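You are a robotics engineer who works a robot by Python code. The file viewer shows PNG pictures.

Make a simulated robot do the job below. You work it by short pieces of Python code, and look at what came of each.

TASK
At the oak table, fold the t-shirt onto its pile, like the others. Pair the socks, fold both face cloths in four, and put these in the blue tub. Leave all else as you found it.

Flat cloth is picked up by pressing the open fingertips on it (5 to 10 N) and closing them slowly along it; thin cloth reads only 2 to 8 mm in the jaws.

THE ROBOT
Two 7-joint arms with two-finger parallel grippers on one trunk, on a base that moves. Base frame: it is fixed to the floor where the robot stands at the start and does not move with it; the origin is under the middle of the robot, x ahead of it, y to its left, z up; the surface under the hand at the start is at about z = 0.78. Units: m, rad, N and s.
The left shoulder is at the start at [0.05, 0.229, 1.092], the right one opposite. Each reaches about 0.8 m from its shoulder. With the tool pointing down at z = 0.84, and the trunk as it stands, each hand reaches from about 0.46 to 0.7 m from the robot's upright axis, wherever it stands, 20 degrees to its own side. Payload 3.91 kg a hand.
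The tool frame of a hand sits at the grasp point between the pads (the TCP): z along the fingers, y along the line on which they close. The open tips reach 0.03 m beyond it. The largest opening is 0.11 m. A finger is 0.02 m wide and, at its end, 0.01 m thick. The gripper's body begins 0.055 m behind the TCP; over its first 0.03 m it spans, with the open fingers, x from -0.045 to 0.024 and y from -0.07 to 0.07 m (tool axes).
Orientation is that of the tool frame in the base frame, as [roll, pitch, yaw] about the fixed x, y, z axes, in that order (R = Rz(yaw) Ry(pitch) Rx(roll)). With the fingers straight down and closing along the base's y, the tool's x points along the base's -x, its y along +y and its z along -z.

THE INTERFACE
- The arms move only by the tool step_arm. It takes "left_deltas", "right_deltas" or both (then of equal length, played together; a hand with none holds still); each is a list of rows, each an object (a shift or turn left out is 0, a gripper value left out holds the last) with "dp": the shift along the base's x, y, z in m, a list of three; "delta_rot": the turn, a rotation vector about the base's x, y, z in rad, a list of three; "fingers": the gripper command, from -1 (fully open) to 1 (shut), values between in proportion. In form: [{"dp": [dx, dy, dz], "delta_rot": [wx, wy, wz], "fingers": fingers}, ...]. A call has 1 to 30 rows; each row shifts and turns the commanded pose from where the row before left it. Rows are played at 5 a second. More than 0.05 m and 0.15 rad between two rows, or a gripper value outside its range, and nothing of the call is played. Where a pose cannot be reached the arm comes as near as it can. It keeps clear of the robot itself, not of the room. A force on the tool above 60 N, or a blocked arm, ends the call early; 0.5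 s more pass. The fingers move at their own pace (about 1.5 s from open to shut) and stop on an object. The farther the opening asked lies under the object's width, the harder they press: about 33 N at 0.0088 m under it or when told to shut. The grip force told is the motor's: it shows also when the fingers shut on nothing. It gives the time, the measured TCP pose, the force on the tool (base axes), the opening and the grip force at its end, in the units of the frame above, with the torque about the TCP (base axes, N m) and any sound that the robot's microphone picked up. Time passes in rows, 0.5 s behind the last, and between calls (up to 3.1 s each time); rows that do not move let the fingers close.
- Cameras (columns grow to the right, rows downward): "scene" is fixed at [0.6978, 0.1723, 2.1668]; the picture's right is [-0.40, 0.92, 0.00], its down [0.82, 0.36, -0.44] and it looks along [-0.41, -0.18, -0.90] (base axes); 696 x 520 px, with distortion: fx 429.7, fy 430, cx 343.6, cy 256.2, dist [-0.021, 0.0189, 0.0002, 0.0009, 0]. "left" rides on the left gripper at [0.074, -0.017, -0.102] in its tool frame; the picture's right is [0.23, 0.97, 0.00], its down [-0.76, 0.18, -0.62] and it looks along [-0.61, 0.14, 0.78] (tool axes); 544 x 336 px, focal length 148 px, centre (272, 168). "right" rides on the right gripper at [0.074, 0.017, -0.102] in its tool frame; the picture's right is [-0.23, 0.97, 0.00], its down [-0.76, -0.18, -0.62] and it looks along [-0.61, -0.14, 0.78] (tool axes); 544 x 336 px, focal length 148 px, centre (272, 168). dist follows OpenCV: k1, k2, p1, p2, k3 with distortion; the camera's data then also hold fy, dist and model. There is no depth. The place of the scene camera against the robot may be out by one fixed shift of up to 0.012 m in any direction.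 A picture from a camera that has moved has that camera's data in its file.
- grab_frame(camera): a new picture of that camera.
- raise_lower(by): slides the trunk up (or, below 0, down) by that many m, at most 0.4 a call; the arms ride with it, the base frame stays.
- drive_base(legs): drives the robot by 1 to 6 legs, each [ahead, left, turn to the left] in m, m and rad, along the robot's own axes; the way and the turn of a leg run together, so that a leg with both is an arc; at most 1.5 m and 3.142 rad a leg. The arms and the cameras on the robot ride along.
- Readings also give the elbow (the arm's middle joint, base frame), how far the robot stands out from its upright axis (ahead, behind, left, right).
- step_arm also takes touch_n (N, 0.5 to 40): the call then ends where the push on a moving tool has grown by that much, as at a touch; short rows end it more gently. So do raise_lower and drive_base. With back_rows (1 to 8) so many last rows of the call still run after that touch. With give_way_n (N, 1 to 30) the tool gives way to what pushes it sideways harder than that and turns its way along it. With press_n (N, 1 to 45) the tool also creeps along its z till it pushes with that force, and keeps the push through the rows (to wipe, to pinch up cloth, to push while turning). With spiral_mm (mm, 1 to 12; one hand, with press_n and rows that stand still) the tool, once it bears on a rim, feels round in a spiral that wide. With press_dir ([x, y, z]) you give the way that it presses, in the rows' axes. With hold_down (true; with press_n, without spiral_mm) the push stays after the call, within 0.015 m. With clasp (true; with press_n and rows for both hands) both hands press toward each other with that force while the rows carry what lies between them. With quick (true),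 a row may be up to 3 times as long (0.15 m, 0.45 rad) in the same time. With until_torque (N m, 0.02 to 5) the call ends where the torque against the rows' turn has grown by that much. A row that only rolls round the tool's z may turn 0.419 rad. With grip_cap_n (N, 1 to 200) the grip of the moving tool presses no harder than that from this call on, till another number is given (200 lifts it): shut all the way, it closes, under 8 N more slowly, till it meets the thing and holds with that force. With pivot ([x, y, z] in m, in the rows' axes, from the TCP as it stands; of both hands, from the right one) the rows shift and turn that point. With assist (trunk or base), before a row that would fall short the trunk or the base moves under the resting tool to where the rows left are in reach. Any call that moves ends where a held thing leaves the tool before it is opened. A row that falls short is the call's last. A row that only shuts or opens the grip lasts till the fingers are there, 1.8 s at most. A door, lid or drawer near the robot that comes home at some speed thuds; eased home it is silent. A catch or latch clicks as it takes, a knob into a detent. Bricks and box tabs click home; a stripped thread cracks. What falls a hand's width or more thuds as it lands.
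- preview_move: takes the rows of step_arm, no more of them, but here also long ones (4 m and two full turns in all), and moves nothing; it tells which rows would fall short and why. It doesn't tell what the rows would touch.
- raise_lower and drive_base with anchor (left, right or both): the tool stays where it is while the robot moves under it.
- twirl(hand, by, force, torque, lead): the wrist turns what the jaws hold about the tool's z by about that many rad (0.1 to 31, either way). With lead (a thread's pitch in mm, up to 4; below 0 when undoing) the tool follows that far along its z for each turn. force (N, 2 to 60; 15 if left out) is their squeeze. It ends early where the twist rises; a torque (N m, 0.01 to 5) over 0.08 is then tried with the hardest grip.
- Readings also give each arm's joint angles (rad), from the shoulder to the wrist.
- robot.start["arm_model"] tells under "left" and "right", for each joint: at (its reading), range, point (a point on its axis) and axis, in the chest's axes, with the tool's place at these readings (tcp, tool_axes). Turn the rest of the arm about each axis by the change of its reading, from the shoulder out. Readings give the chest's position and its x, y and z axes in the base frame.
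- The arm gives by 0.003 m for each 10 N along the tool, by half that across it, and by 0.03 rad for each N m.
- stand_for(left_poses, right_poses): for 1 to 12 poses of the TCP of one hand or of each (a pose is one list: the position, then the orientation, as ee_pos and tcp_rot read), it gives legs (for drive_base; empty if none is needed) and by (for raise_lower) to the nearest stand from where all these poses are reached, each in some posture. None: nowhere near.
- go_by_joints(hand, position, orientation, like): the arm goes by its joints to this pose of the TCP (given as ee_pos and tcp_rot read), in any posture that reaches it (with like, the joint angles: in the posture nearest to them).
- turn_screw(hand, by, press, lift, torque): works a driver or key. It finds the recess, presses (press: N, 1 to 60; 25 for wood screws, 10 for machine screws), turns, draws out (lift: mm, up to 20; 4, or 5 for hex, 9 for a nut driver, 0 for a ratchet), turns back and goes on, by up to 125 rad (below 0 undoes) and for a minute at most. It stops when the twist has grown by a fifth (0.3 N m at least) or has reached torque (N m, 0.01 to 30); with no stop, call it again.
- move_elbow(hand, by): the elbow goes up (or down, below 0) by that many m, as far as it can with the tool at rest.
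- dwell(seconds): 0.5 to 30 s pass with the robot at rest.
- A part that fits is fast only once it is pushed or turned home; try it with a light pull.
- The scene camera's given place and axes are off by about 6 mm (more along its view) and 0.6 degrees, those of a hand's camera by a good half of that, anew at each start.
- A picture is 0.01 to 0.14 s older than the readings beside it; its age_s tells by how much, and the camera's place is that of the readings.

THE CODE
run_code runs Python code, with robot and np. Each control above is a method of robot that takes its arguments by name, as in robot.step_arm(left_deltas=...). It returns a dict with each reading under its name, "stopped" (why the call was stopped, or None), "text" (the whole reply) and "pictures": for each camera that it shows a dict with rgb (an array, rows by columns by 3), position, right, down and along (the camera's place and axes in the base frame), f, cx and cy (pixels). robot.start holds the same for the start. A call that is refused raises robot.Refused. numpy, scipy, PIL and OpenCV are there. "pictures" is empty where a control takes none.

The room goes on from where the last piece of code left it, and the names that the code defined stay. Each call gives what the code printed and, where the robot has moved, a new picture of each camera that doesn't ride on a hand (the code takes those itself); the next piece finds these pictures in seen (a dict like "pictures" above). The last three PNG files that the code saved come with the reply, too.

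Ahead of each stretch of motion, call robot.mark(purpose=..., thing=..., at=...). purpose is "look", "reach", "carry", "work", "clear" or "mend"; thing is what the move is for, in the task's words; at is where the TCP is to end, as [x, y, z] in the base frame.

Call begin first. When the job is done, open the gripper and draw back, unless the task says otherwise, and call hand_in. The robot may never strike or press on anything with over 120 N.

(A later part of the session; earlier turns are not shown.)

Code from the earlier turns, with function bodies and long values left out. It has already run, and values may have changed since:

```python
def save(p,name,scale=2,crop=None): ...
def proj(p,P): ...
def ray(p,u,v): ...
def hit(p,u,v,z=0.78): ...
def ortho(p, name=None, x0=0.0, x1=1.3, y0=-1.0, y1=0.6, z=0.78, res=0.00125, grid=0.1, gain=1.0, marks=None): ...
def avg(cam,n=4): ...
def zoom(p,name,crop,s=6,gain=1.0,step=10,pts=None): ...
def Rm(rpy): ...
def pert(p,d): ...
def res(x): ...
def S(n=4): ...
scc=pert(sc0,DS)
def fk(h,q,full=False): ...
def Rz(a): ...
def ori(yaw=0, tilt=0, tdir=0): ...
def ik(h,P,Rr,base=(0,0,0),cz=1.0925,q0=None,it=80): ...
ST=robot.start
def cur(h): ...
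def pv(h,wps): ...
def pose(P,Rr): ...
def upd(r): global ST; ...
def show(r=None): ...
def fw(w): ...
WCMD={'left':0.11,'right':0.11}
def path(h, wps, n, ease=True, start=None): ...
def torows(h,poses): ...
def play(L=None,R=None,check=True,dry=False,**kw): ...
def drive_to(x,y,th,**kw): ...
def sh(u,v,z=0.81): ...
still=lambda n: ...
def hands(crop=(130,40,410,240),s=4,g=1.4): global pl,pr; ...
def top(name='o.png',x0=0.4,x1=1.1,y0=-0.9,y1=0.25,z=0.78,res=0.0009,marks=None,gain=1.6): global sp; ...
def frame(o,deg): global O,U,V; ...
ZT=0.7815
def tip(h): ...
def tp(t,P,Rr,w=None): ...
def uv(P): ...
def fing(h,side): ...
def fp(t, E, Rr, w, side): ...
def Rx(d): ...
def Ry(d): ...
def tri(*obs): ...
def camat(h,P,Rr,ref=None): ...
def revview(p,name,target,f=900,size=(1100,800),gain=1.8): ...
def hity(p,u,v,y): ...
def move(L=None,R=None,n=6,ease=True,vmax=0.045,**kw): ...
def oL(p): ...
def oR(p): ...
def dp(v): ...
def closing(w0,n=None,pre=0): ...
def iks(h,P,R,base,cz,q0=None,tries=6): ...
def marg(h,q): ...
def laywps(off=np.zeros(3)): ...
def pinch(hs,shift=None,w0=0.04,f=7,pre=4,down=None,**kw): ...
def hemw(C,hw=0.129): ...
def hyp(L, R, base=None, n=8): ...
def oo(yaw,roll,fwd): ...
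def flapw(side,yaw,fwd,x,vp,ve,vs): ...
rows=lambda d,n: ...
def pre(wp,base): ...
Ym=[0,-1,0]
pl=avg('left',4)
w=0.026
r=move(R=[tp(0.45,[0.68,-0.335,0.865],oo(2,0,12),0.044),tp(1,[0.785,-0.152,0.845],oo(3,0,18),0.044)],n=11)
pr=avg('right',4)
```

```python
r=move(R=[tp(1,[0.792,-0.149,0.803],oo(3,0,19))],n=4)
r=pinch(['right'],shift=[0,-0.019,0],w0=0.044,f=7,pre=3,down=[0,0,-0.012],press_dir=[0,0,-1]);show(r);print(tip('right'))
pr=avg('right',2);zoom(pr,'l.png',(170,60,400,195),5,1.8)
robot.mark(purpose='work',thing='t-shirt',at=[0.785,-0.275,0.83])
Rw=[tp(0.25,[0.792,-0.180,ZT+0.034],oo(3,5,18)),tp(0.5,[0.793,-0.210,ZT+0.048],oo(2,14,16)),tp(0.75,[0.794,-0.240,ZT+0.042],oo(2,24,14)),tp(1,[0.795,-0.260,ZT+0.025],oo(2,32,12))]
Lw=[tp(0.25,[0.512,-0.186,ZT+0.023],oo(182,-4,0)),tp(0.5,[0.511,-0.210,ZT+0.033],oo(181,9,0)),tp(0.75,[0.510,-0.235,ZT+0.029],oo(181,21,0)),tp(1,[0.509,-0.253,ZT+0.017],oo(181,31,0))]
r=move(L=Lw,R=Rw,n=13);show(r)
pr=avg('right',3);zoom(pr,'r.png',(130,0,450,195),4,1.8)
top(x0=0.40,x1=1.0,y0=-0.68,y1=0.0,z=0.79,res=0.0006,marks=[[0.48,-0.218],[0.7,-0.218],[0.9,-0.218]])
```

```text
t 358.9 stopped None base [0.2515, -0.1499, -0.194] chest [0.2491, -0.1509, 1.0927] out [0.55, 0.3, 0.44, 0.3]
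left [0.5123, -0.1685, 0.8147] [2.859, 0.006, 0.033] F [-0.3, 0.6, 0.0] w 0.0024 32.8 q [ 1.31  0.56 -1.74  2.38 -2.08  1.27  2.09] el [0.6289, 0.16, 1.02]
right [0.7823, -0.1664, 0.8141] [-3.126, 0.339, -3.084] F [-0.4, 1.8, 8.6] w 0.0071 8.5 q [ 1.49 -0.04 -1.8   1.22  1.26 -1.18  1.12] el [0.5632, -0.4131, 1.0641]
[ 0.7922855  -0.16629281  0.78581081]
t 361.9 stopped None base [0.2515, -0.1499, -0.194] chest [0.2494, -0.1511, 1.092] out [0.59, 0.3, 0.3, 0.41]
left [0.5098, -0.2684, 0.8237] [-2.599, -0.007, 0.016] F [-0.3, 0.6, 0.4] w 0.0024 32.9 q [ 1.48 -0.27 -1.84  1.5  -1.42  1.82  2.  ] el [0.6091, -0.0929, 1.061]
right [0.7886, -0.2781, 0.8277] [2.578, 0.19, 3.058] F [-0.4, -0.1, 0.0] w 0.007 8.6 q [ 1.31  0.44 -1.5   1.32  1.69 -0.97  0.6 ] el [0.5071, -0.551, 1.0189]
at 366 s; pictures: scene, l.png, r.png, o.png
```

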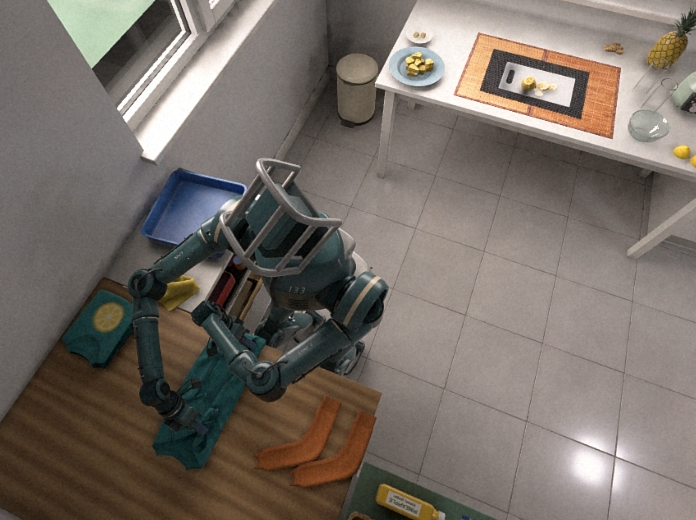

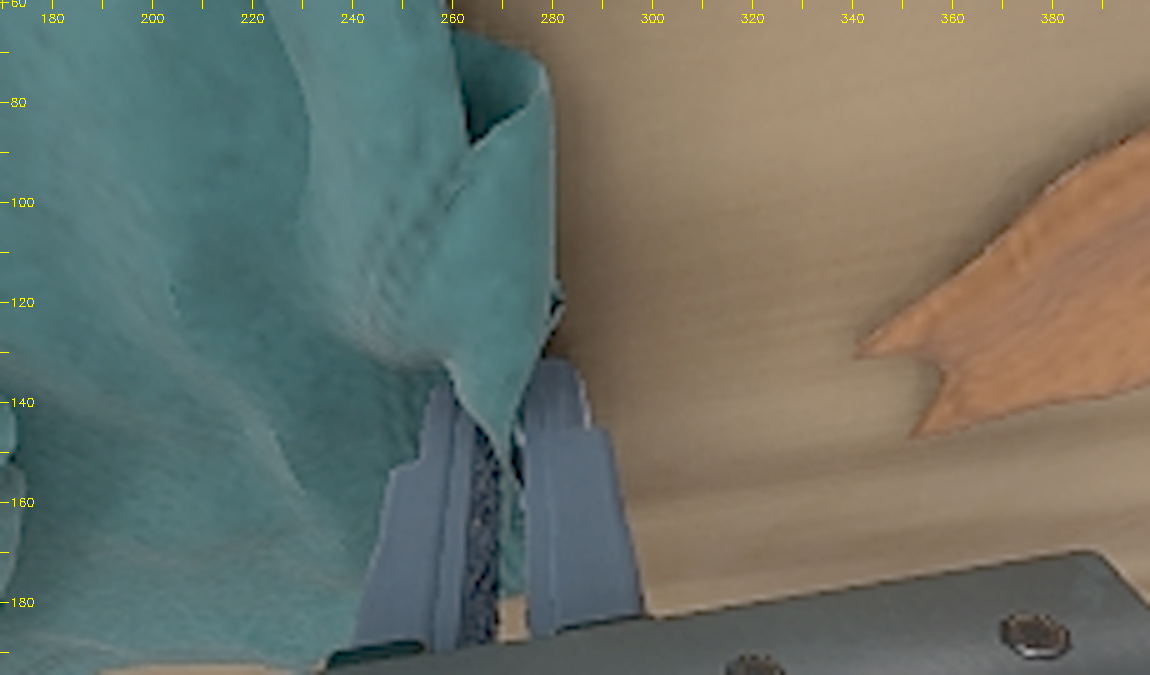

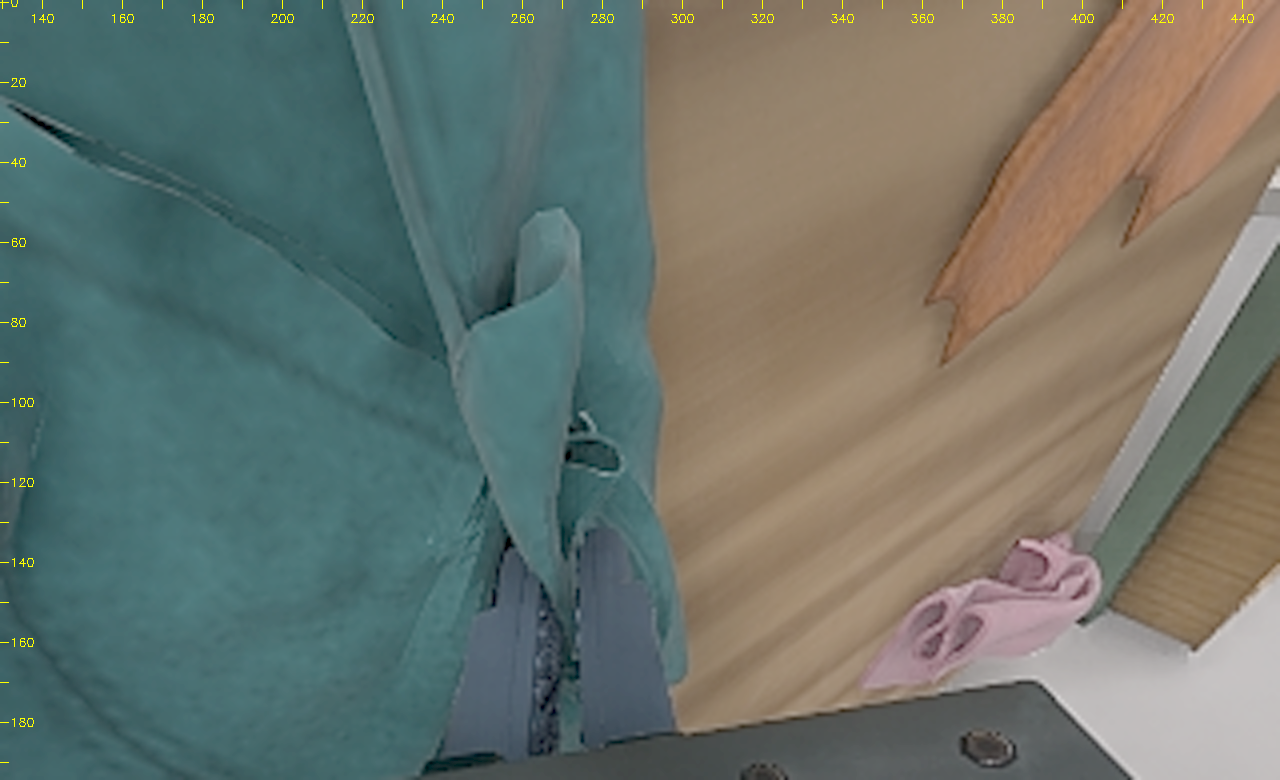

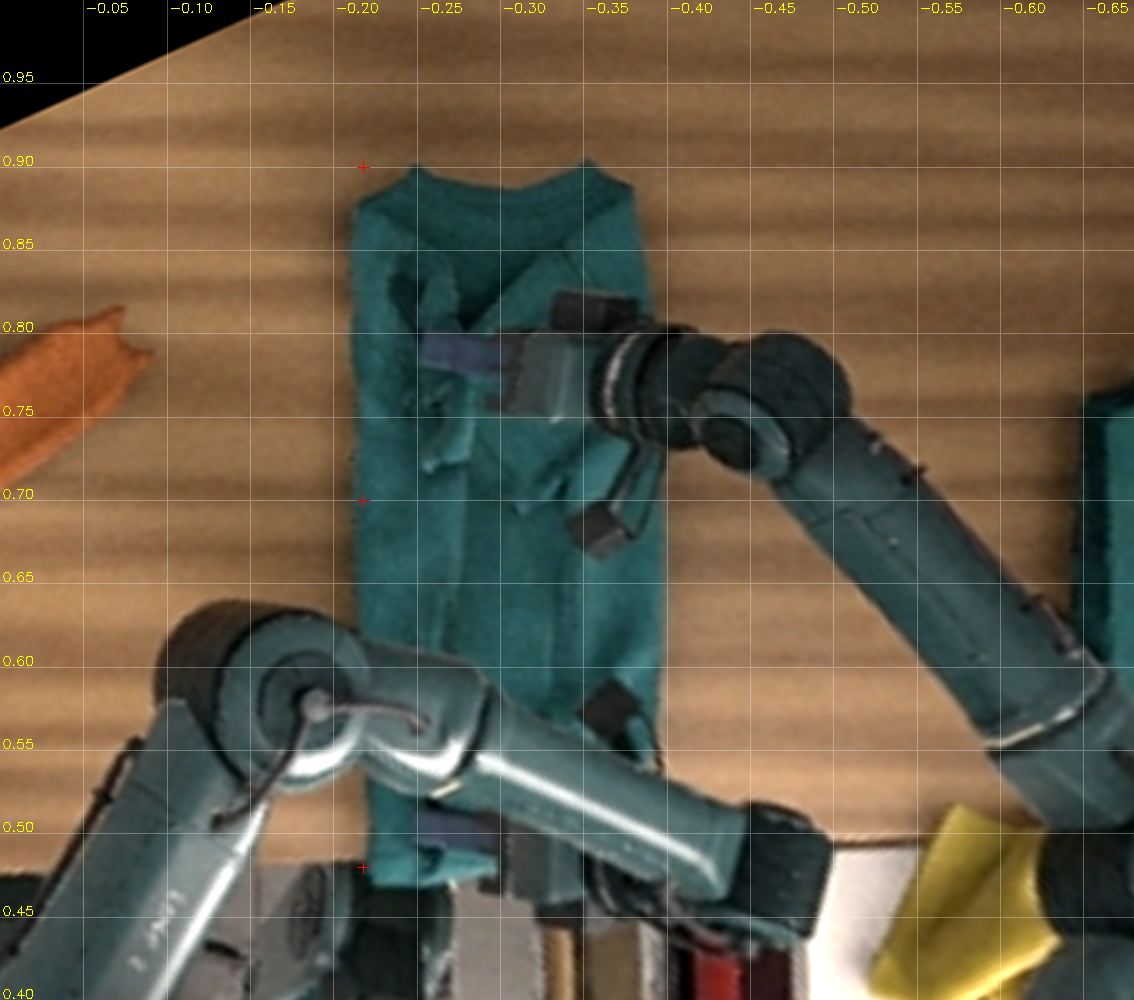

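```python
pL,rL=cur('left');pR,rR=cur('right');w=0.034;Yp=[0,1,0];wl=0.028
Rw=[(0.08,pR+[0,-0.008,0],None,0),(0.26,pR+[0,-0.014,0.008],None,w),fp(0.40,[0.797,-0.243,0.815],oo(2,18,12),w,Yp),fp(0.54,[0.797,-0.244,0.803],oo(2,-4,14),w,Yp),fp(0.70,[0.797,-0.285,0.8015],oo(2,-16,16),w,Yp),fp(0.88,[0.797,-0.350,0.799],oo(2,-18,14),w,Yp),fp(1,[0.80,-0.365,0.838],oo(2,-12,10),w,Yp)]
Lw=[(0.08,pL+[0,-0.002,0],None,0),(0.26,pL+[0,-0.009,0.007],None,wl),fp(0.40,[0.509,-0.246,0.807],oo(181,20,0),wl,Yp),fp(0.54,[0.509,-0.252,0.801],oo(181,6,0),wl,Yp),fp(0.70,[0.509,-0.268,0.798],oo(181,-6,0),wl,Yp),fp(0.88,[0.509,-0.292,0.797],oo(181,-12,0),wl,Yp),fp(1,[0.52,-0.29,0.838],oo(181,-8,0),wl,Yp)]
r=move(L=Lw,R=Rw,n=24,ease=False);show(r)
hands((130,0,450,195),4,1.8)
top(x0=0.40,x1=1.0,y0=-0.68,y1=0.0,z=0.79,res=0.0006,marks=[[0.48,-0.218],[0.7,-0.218],[0.9,-0.218]])
```

```text
t 371.3 stopped None base [0.2515, -0.1499, -0.194] chest [0.2493, -0.1511, 1.0915] out [0.61, 0.3, 0.3, 0.38]
left [0.52, -0.3001, 0.8702] [3.004, 0.0, 0.016] F [-0.5, 0.4, 0.0] w 0.0292 0.1 q [ 1.52  0.04 -1.64  1.92 -1.71  1.4   2.09] el [0.6458, -0.0009, 1.074]
right [0.7954, -0.375, 0.8713] [-2.924, 0.164, -3.072] F [0.1, 0.0, 0.4] w 0.0347 0.1 q [ 1.65  0.32 -1.83  1.29  1.43 -1.39  0.75] el [0.533, -0.5219, 1.11]
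at 371 s; pictures: scene, l.png, r.png, o.png
```

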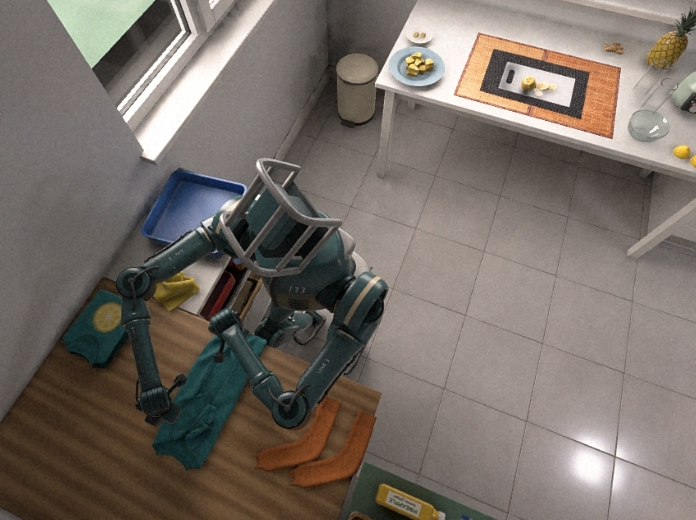

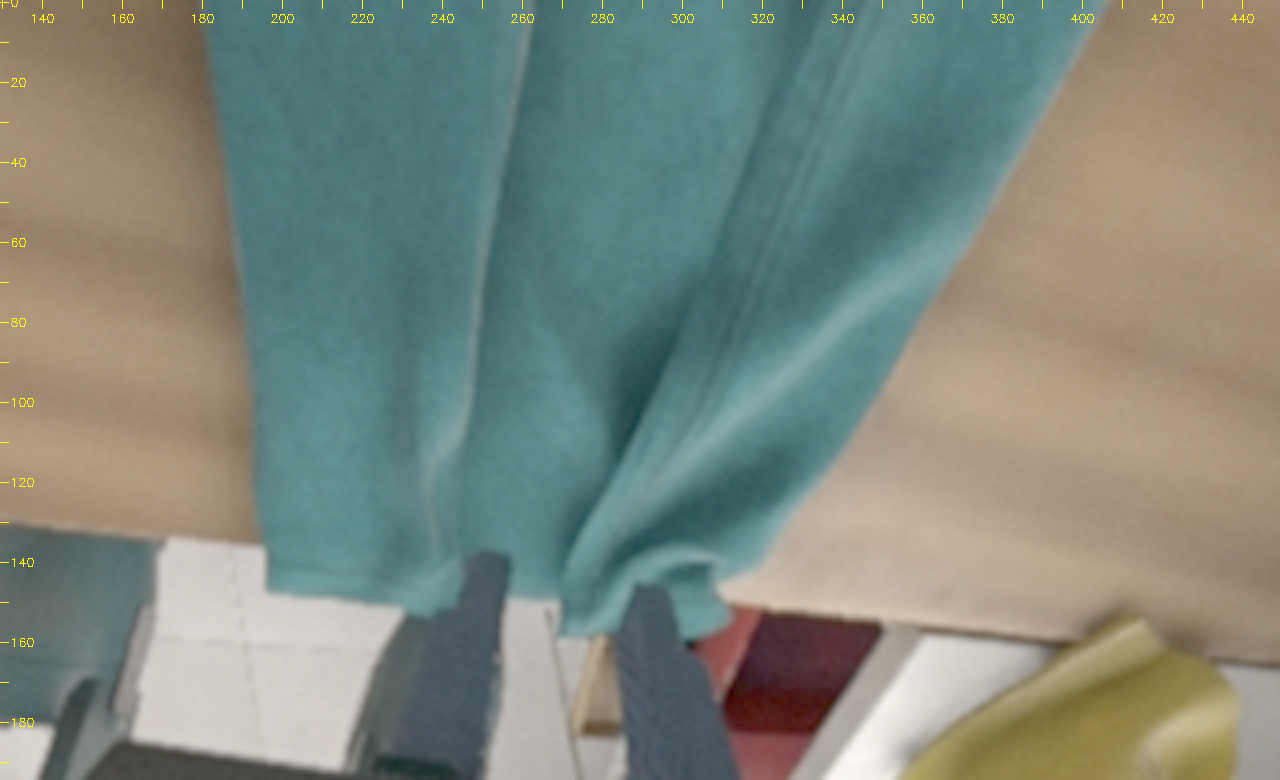

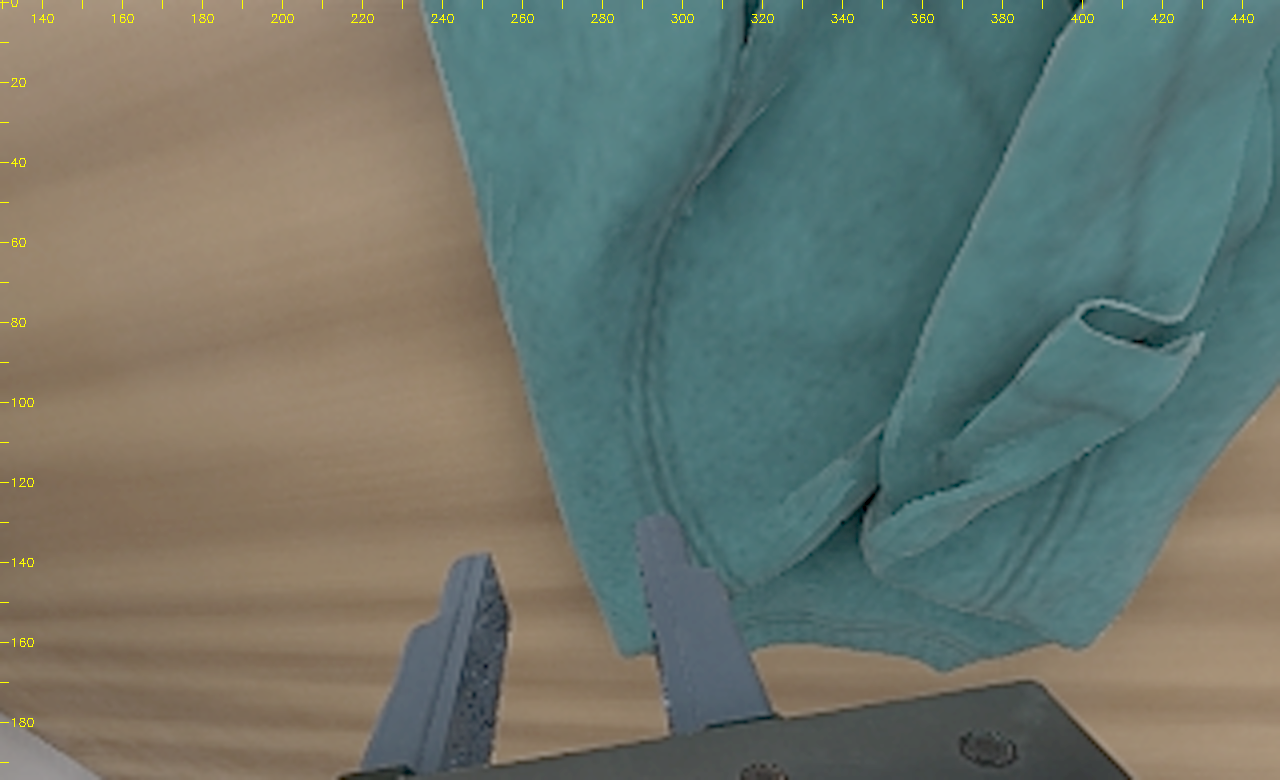

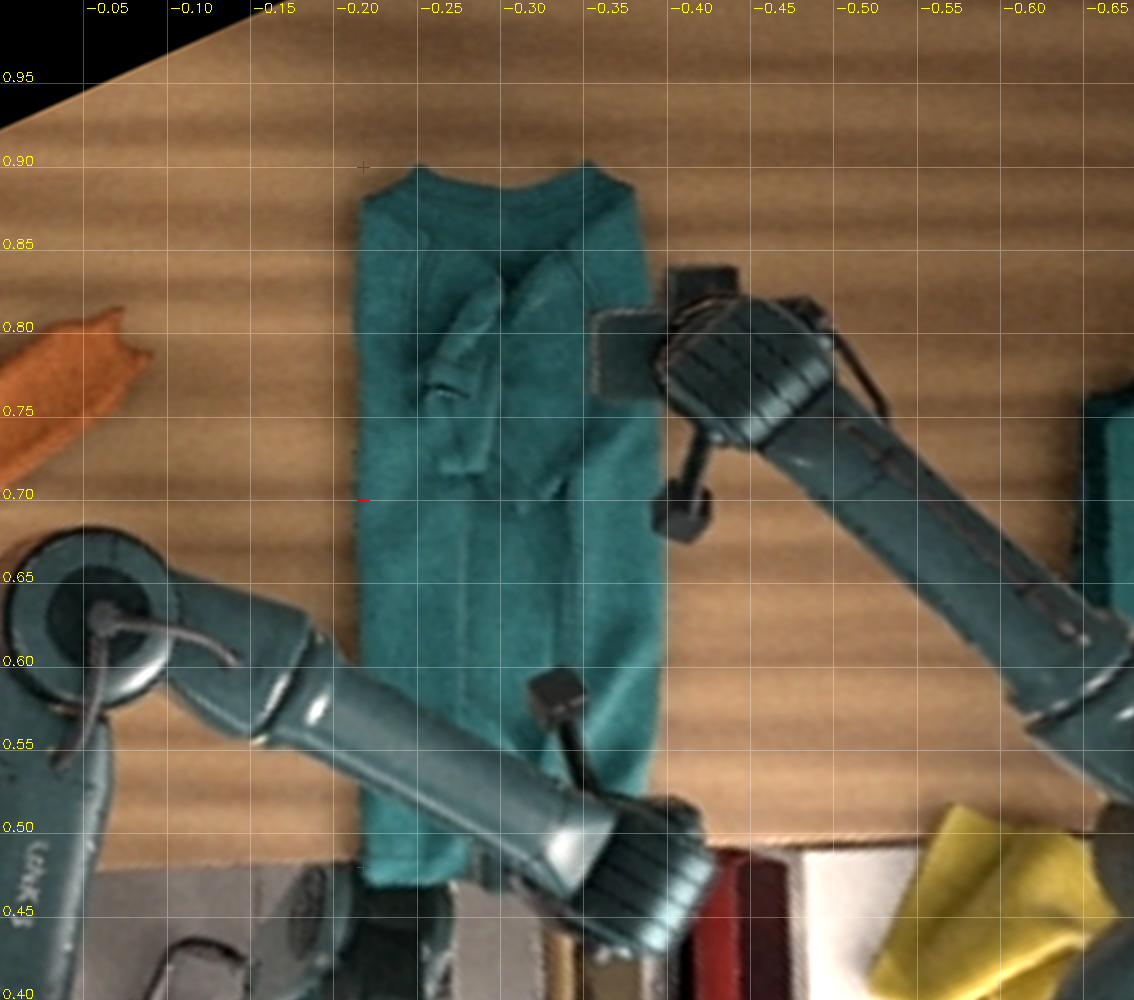

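```python
OL2=ori(90,13,-90);OR2=ori(90,12,90)
robot.mark(purpose='work',thing='t-shirt',at=[0.52,-0.302,0.815])
r=move(L=[tp(1,[0.545,-0.300,0.794],oo(181,0,0),0.02)],n=4)
r=upd(robot.step_arm(left_deltas=[{'dp':[0,0,-0.003]},{'dp':[0,0,-0.003]}]+still(2)+rows([-0.023,0,0],4),press_n=3));show(r)
robot.mark(purpose='reach',thing='t-shirt',at=[0.826,-0.24,0.85])
r=move(L=[tp(0.2,[0.53,-0.29,0.845],oo(172,0,0)),tp(1,[0.824,-0.240,0.838],OL2,0.046)],R=[tp(1,[0.826,-0.368,0.838],OR2,0.046)],n=13);show(r)
hands((100,0,450,195),3.5,1.8)
top(x0=0.40,x1=1.0,y0=-0.68,y1=0.0,z=0.79,res=0.0006)
```

```text
t 374.5 stopped None base [0.2515, -0.1499, -0.194] chest [0.2492, -0.151, 1.0916] out [0.61, 0.3, 0.3, 0.38]
left [0.522, -0.3001, 0.8141] [3.138, -0.002, 0.018] F [0.8, 0.4, 2.9] w 0.0202 0.0 q [ 1.45 -0.04 -1.75  1.78 -1.73  1.42  2.05] el [0.637, -0.026, 1.0499]
right [0.7953, -0.3749, 0.871] [-2.922, 0.164, -3.072] F [0.1, -0.4, 0.3] w 0.0347 0.1 q [ 1.65  0.32 -1.83  1.29  1.43 -1.39  0.75] el [0.533, -0.5219, 1.11]
t 379.2 stopped None base [0.2515, -0.1499, -0.194] chest [0.2497, -0.1508, 1.0958] out [0.67, 0.3, 0.34, 0.35]
left [0.8241, -0.233, 0.8656] [3.138, -0.223, -1.567] F [-0.3, 0.4, 0.0] w 0.0456 0.1 q [ 1.48  0.23 -1.57  1.06 -1.52  1.33 -0.56] el [0.652, 0.055, 1.0689]
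right [0.826, -0.374, 0.8664] [3.138, 0.206, -1.571] F [-0.2, -0.5, 0.1] w 0.0467 0.1 q [ 1.5   0.26 -1.59  0.83  1.74 -1.43 -1.22] el [0.541, -0.5042, 1.0741]
at 379 s; pictures: scene, l.png, r.png, o.png
```

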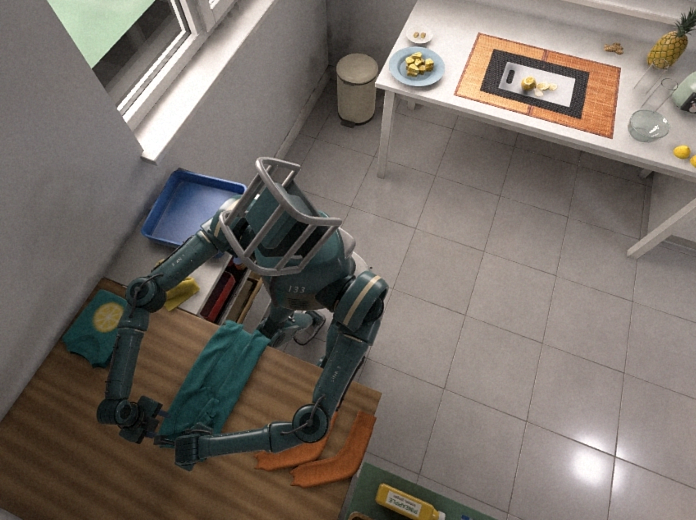

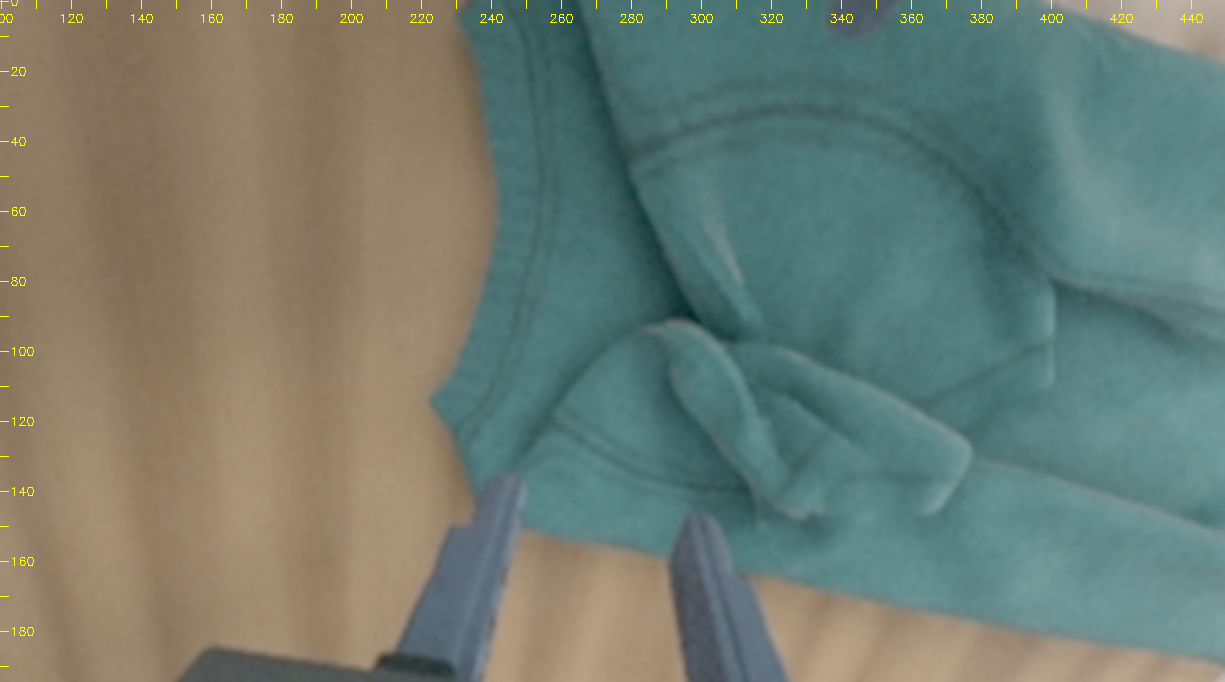

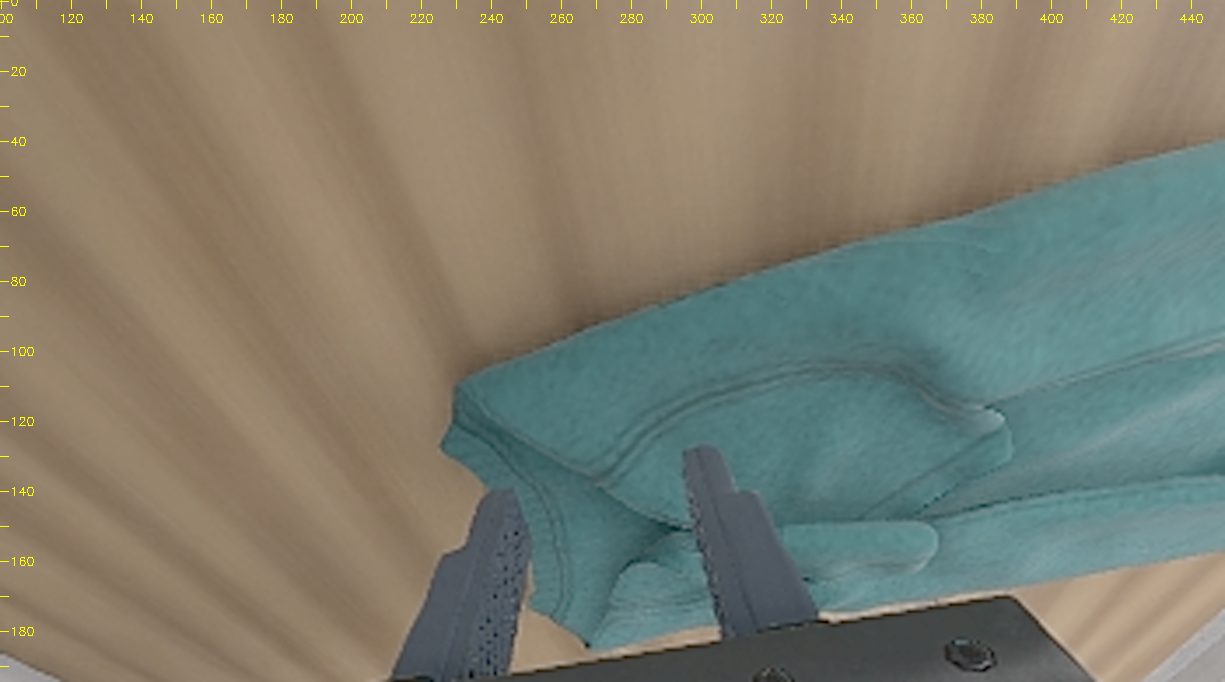

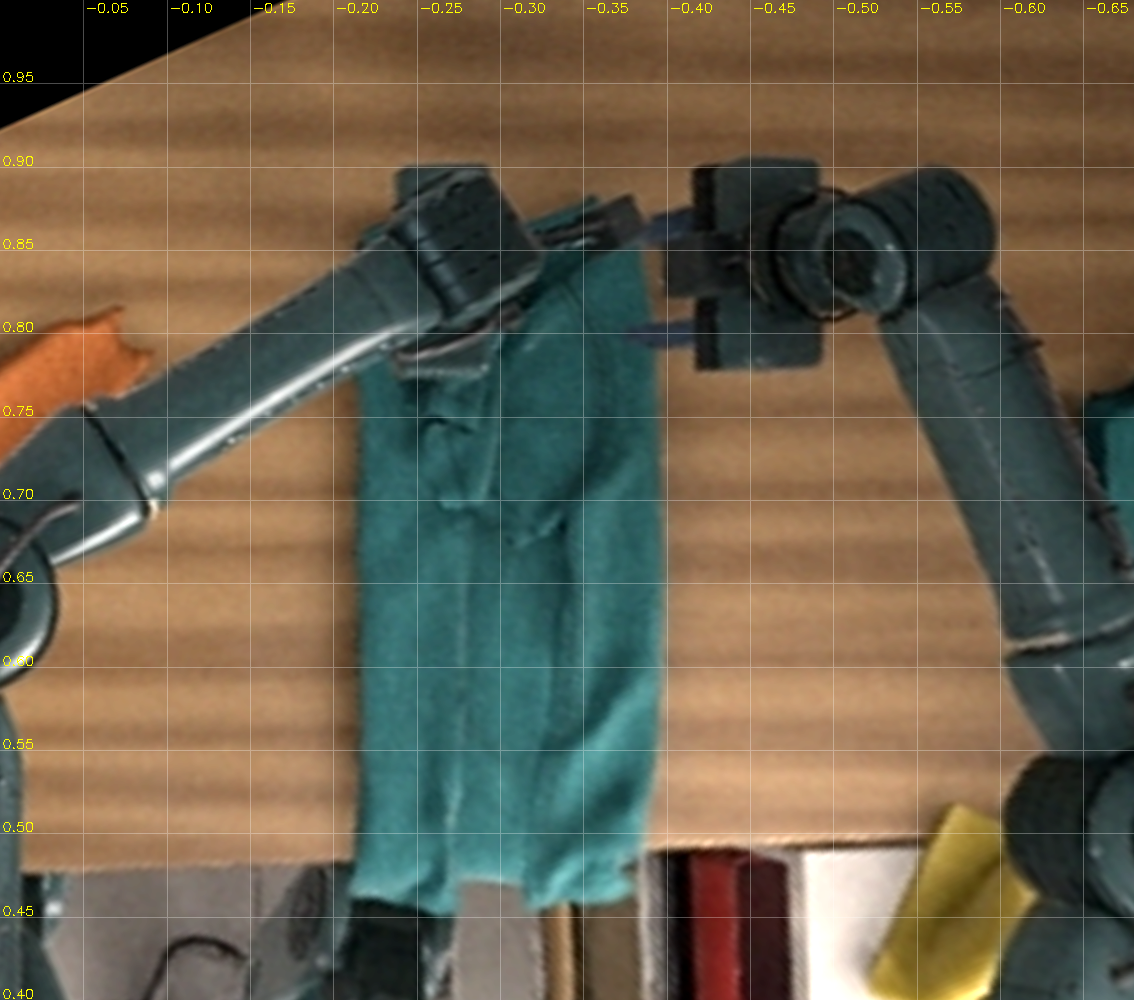

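```python
r=move(L=[tp(1,[0.824,-0.238,0.803],OL2)],R=[tp(1,[0.827,-0.366,0.803],OR2)],n=4)
r=pinch(['left','right'],shift=[-0.02,0,0],w0=0.046,f=8,pre=3,down=[0,0,-0.011],press_dir=[0,0,-1]);show(r);print(tip('left'),tip('right'))
hands((130,20,450,195),3.8,1.8)
```

```text
t 383.5 stopped None base [0.2515, -0.1499, -0.194] chest [0.2489, -0.1507, 1.0956] out [0.65, 0.3, 0.35, 0.37]
left [0.8058, -0.2317, 0.816] [-3.126, -0.234, -1.581] F [1.9, 0.4, 8.0] w 0.0075 9.6 q [ 1.4   0.26 -1.6   1.15 -1.59  1.22 -0.51] el [0.6491, 0.066, 1.0439]
right [0.8078, -0.3717, 0.8159] [-3.129, 0.213, -1.568] F [2.2, -0.1, 8.4] w 0.0082 9.4 q [ 1.4   0.33 -1.58  0.95  1.67 -1.33 -1.17] el [0.5301, -0.5211, 1.046]
[ 0.80619677 -0.23865968  0.78682115] [ 0.80816004 -0.36535768  0.78658029]
at 384 s; pictures: scene, l.png, r.png
```

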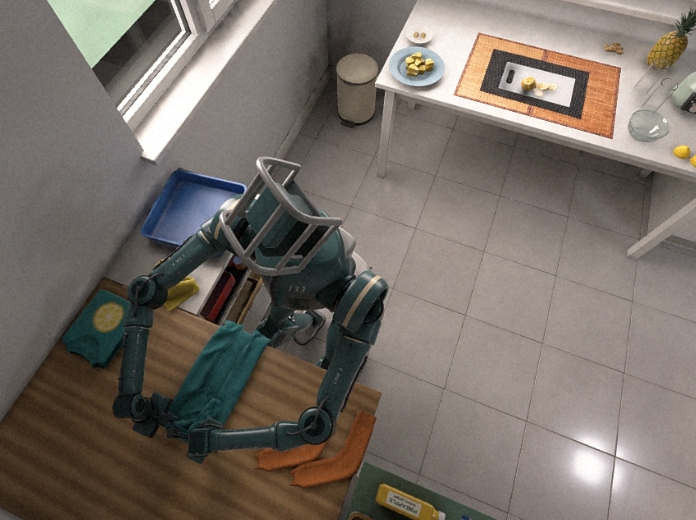

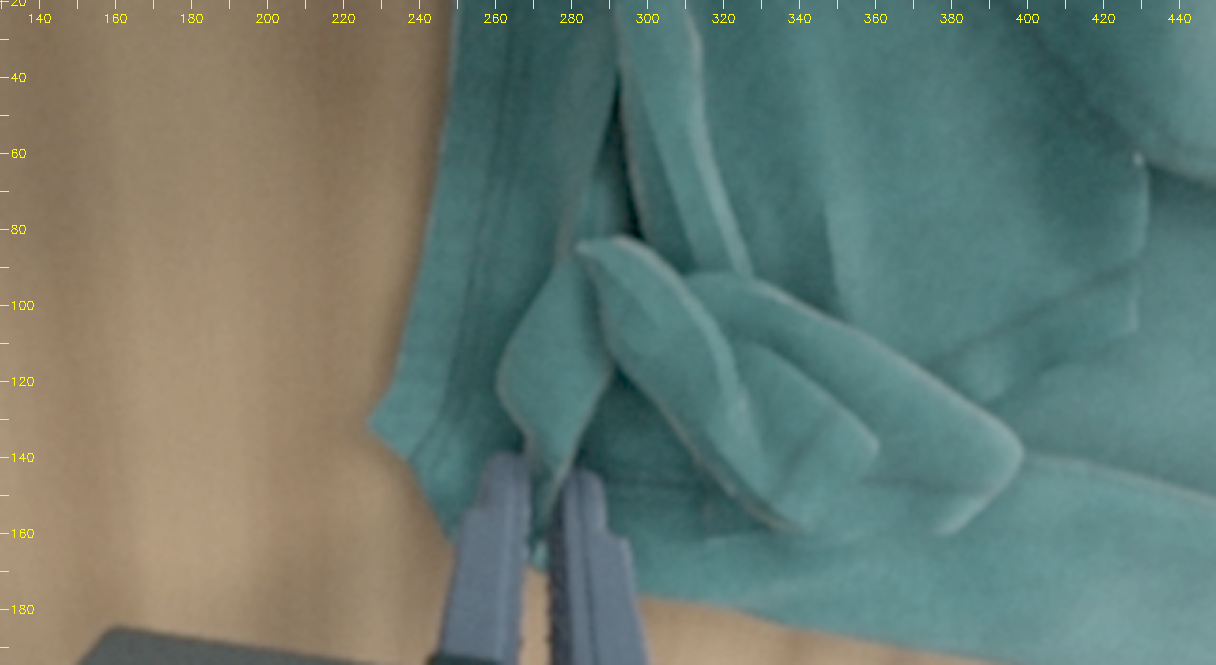

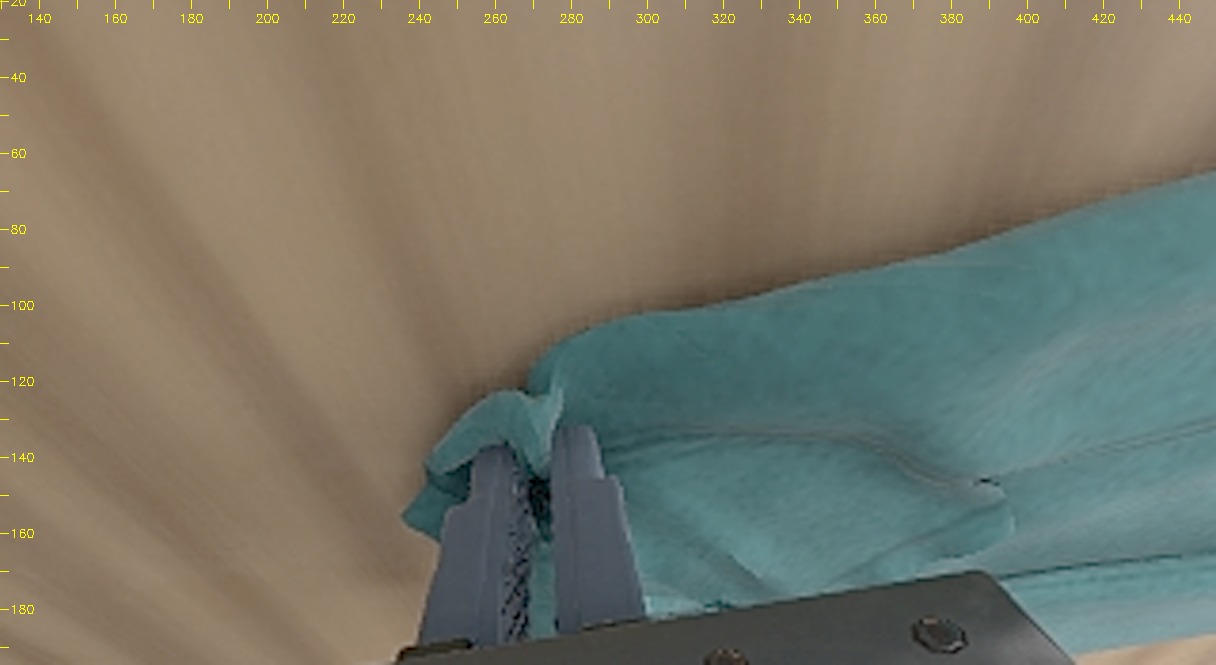

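```python
for q in ((177,169),(247,183),(217,255),(142,233)): print(q,[hit(scc,*q,z).round(3) for z in(0.84,0.87)])
def L2(p): return Ry(-p)@OL2
def R2(p): return Ry(-p)@OR2
for BQ in ((0.06,-0.07,np.radians(-12)),(0.07,-0.09,np.radians(-10))):
    print(BQ,hyp([tp(0,[0.657,-0.239,0.90],L2(16)),tp(0,[0.506,-0.239,0.81],L2(32)),tp(0,[0.47,-0.239,0.80],L2(-14)),tp(0,[0.56,-0.30,0.79],ori(90,10,-90)),tp(0,[0.59,-0.21,0.79],ori(90,10,-90)),tp(0,[0.55,-0.21,0.79],ori(90,10,-90))],
       [tp(0,[0.657,-0.366,0.90],R2(16)),tp(0,[0.506,-0.366,0.81],R2(32)),tp(0,[0.47,-0.366,0.80],R2(-14)),tp(0,[0.44,-0.36,0.86],ori(90,40,0)),tp(0,[0.47,-0.21,0.81],ori(90,80,0)),tp(0,[0.478,-0.21,0.80],ori(90,80,0))],BQ))
    q=np.array(ST['right_joint angles'])
    for T_,Rr in (([0.506,-0.366,0.81],R2(32)),([0.44,-0.36,0.86],ori(90,40,0)),([0.478,-0.30,0.80],ori(90,70,0)),([0.478,-0.30,0.80],ori(90,80,0)),([0.478,-0.21,0.80],ori(90,80,0))):
        e,q,el=ik('right',np.array(T_)-0.03*Rr[:,2],Rr,BQ,1.093,q);print(T_,round(e,4),q.round(2),el.round(3))
```

```text
(177, 169) [array([ 0.031, -0.844,  0.84 ]), array([ 0.046, -0.821,  0.87 ])]
(247, 183) [array([-0.021, -0.563,  0.84 ]), array([-0.004, -0.546,  0.87 ])]
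(217, 255) [array([ 0.285, -0.507,  0.84 ]), array([ 0.295, -0.492,  0.87 ])]
(142, 233) [array([ 0.319, -0.799,  0.84 ]), array([ 0.328, -0.777,  0.87 ])]
(0.06, -0.07, np.float64(-0.20943951023931956)) every row is in reach
[0.506, -0.366, 0.81] 0.0002 [ 1.35  1.08 -1.65  2.    1.09 -0.83 -0.76] [ 0.163 -0.596  1.056]
[0.44, -0.36, 0.86] 0.0003 [ 1.37  1.19 -1.64  2.42  0.68 -1.15 -0.36] [ 0.13  -0.606  1.066]
[0.478, -0.3, 0.8] 0.0001 [ 0.92  0.92 -1.76  2.24 -0.49 -1.19  0.15] [ 0.169 -0.567  0.967]
[0.478, -0.3, 0.8] 0.0 [ 0.83  0.9  -1.78  2.16 -0.79 -1.22  0.29] [ 0.162 -0.561  0.95 ]
[0.478, -0.21, 0.8] 0.0 [ 0.78  0.6  -1.76  2.1  -0.74 -1.41  0.14] [ 0.209 -0.499  0.902]
(0.07, -0.09, np.float64(-0.17453292519943295)) every row is in reach
[0.506, -0.366, 0.81] 0.0 [ 1.35  1.11 -1.67  2.09  1.01 -0.85 -0.64] [ 0.181 -0.616  1.058]
[0.44, -0.36, 0.86] 0.0037 [ 1.37  1.19 -1.65  2.48  0.64 -1.21 -0.28] [ 0.16  -0.623  1.065]
[0.478, -0.3, 0.8] 0.0001 [ 0.93  0.89 -1.82  2.28 -0.52 -1.3   0.18] [ 0.202 -0.579  0.964]
[0.478, -0.3, 0.8] 0.0 [ 0.85  0.87 -1.85  2.19 -0.8  -1.34  0.29] [ 0.196 -0.573  0.947]
[0.478, -0.21, 0.8] 0.0 [ 0.8   0.56 -1.82  2.12 -0.75 -1.52  0.14] [ 0.242 -0.504  0.899]
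at 384 s; pictures: scene
```

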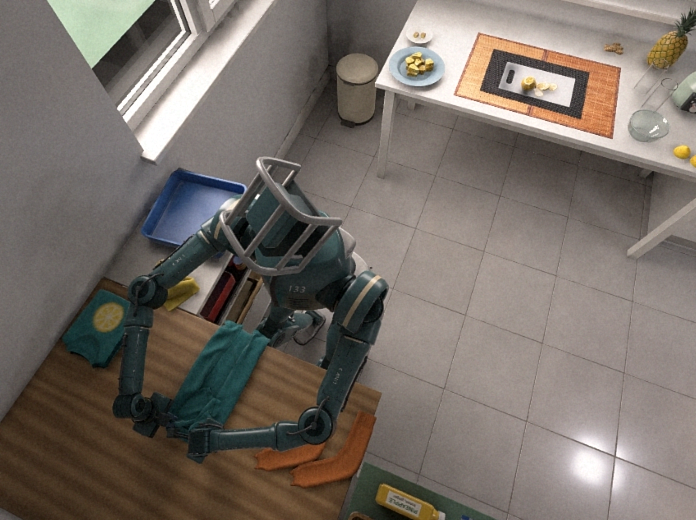

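```python
BQ=(0.065,-0.06,np.radians(-13))
print(hyp([tp(0,[0.655,-0.239,0.91],L2(18)),tp(0,[0.506,-0.239,0.81],L2(32))],[tp(0,[0.657,-0.366,0.91],R2(18)),tp(0,[0.506,-0.366,0.81],R2(32))],BQ))
robot.mark(purpose='work',thing='t-shirt',at=[0.49,-0.30,0.835])
Lw=[tp(0.15,[0.797,-0.2387,ZT+0.026],L2(0)),tp(0.55,[0.735,-0.2387,ZT+0.086],L2(8)),tp(1,[0.655,-0.2387,ZT+0.128],L2(18))]
Rw=[tp(0.15,[0.799,-0.366,ZT+0.026],R2(0)),tp(0.55,[0.737,-0.366,ZT+0.086],R2(8)),tp(1,[0.657,-0.366,ZT+0.128],R2(18))]
r=move(L=Lw,R=Rw,n=11);show(r)
r=drive_to(*BQ,anchor='both');show(r)
hands((130,0,544,250),3,1.8)
top(x0=0.40,x1=1.0,y0=-0.68,y1=0.0,z=0.79,res=0.0006)
```

```text
every row is in reach
t 386.8 stopped None base [0.2515, -0.1499, -0.194] chest [0.2495, -0.1512, 1.0909] out [0.48, 0.3, 0.38, 0.52]
left [0.644, -0.2317, 0.933] [-2.833, -0.21, -1.634] F [0.1, -0.4, -0.1] w 0.0071 7.8 q [ 1.67  0.39 -1.6   2.04 -1.84  1.4   0.27] el [0.6499, 0.1042, 1.119]
right [0.6463, -0.3731, 0.9327] [-2.829, 0.201, -1.508] F [0.4, 0.6, 0.4] w 0.0068 4.5 q [ 1.59  0.91 -1.53  2.1   1.47 -1.27 -0.59] el [0.4111, -0.6529, 1.0959]
t 391.9 stopped None base [0.0622, -0.0602, -0.229] chest [0.0629, -0.0614, 1.0955] out [0.68, 0.3, 0.3, 0.43]
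left [0.6439, -0.2331, 0.9318] [-2.833, -0.213, -1.637] F [0.0, 0.4, -0.1] w 0.0071 7.9 q [ 1.61  0.08 -1.59  1.07 -1.74  1.26 -0.35] el [0.4669, 0.0841, 1.1072]
right [0.646, -0.3743, 0.9321] [-2.833, 0.197, -1.513] F [-0.2, 0.3, 0.1] w 0.0068 5.2 q [ 1.54  0.52 -1.46  1.08  1.6  -1.29 -1.28] el [0.3009, -0.4911, 1.0889]
at 394 s; pictures: scene, l.png, r.png, o.png
```

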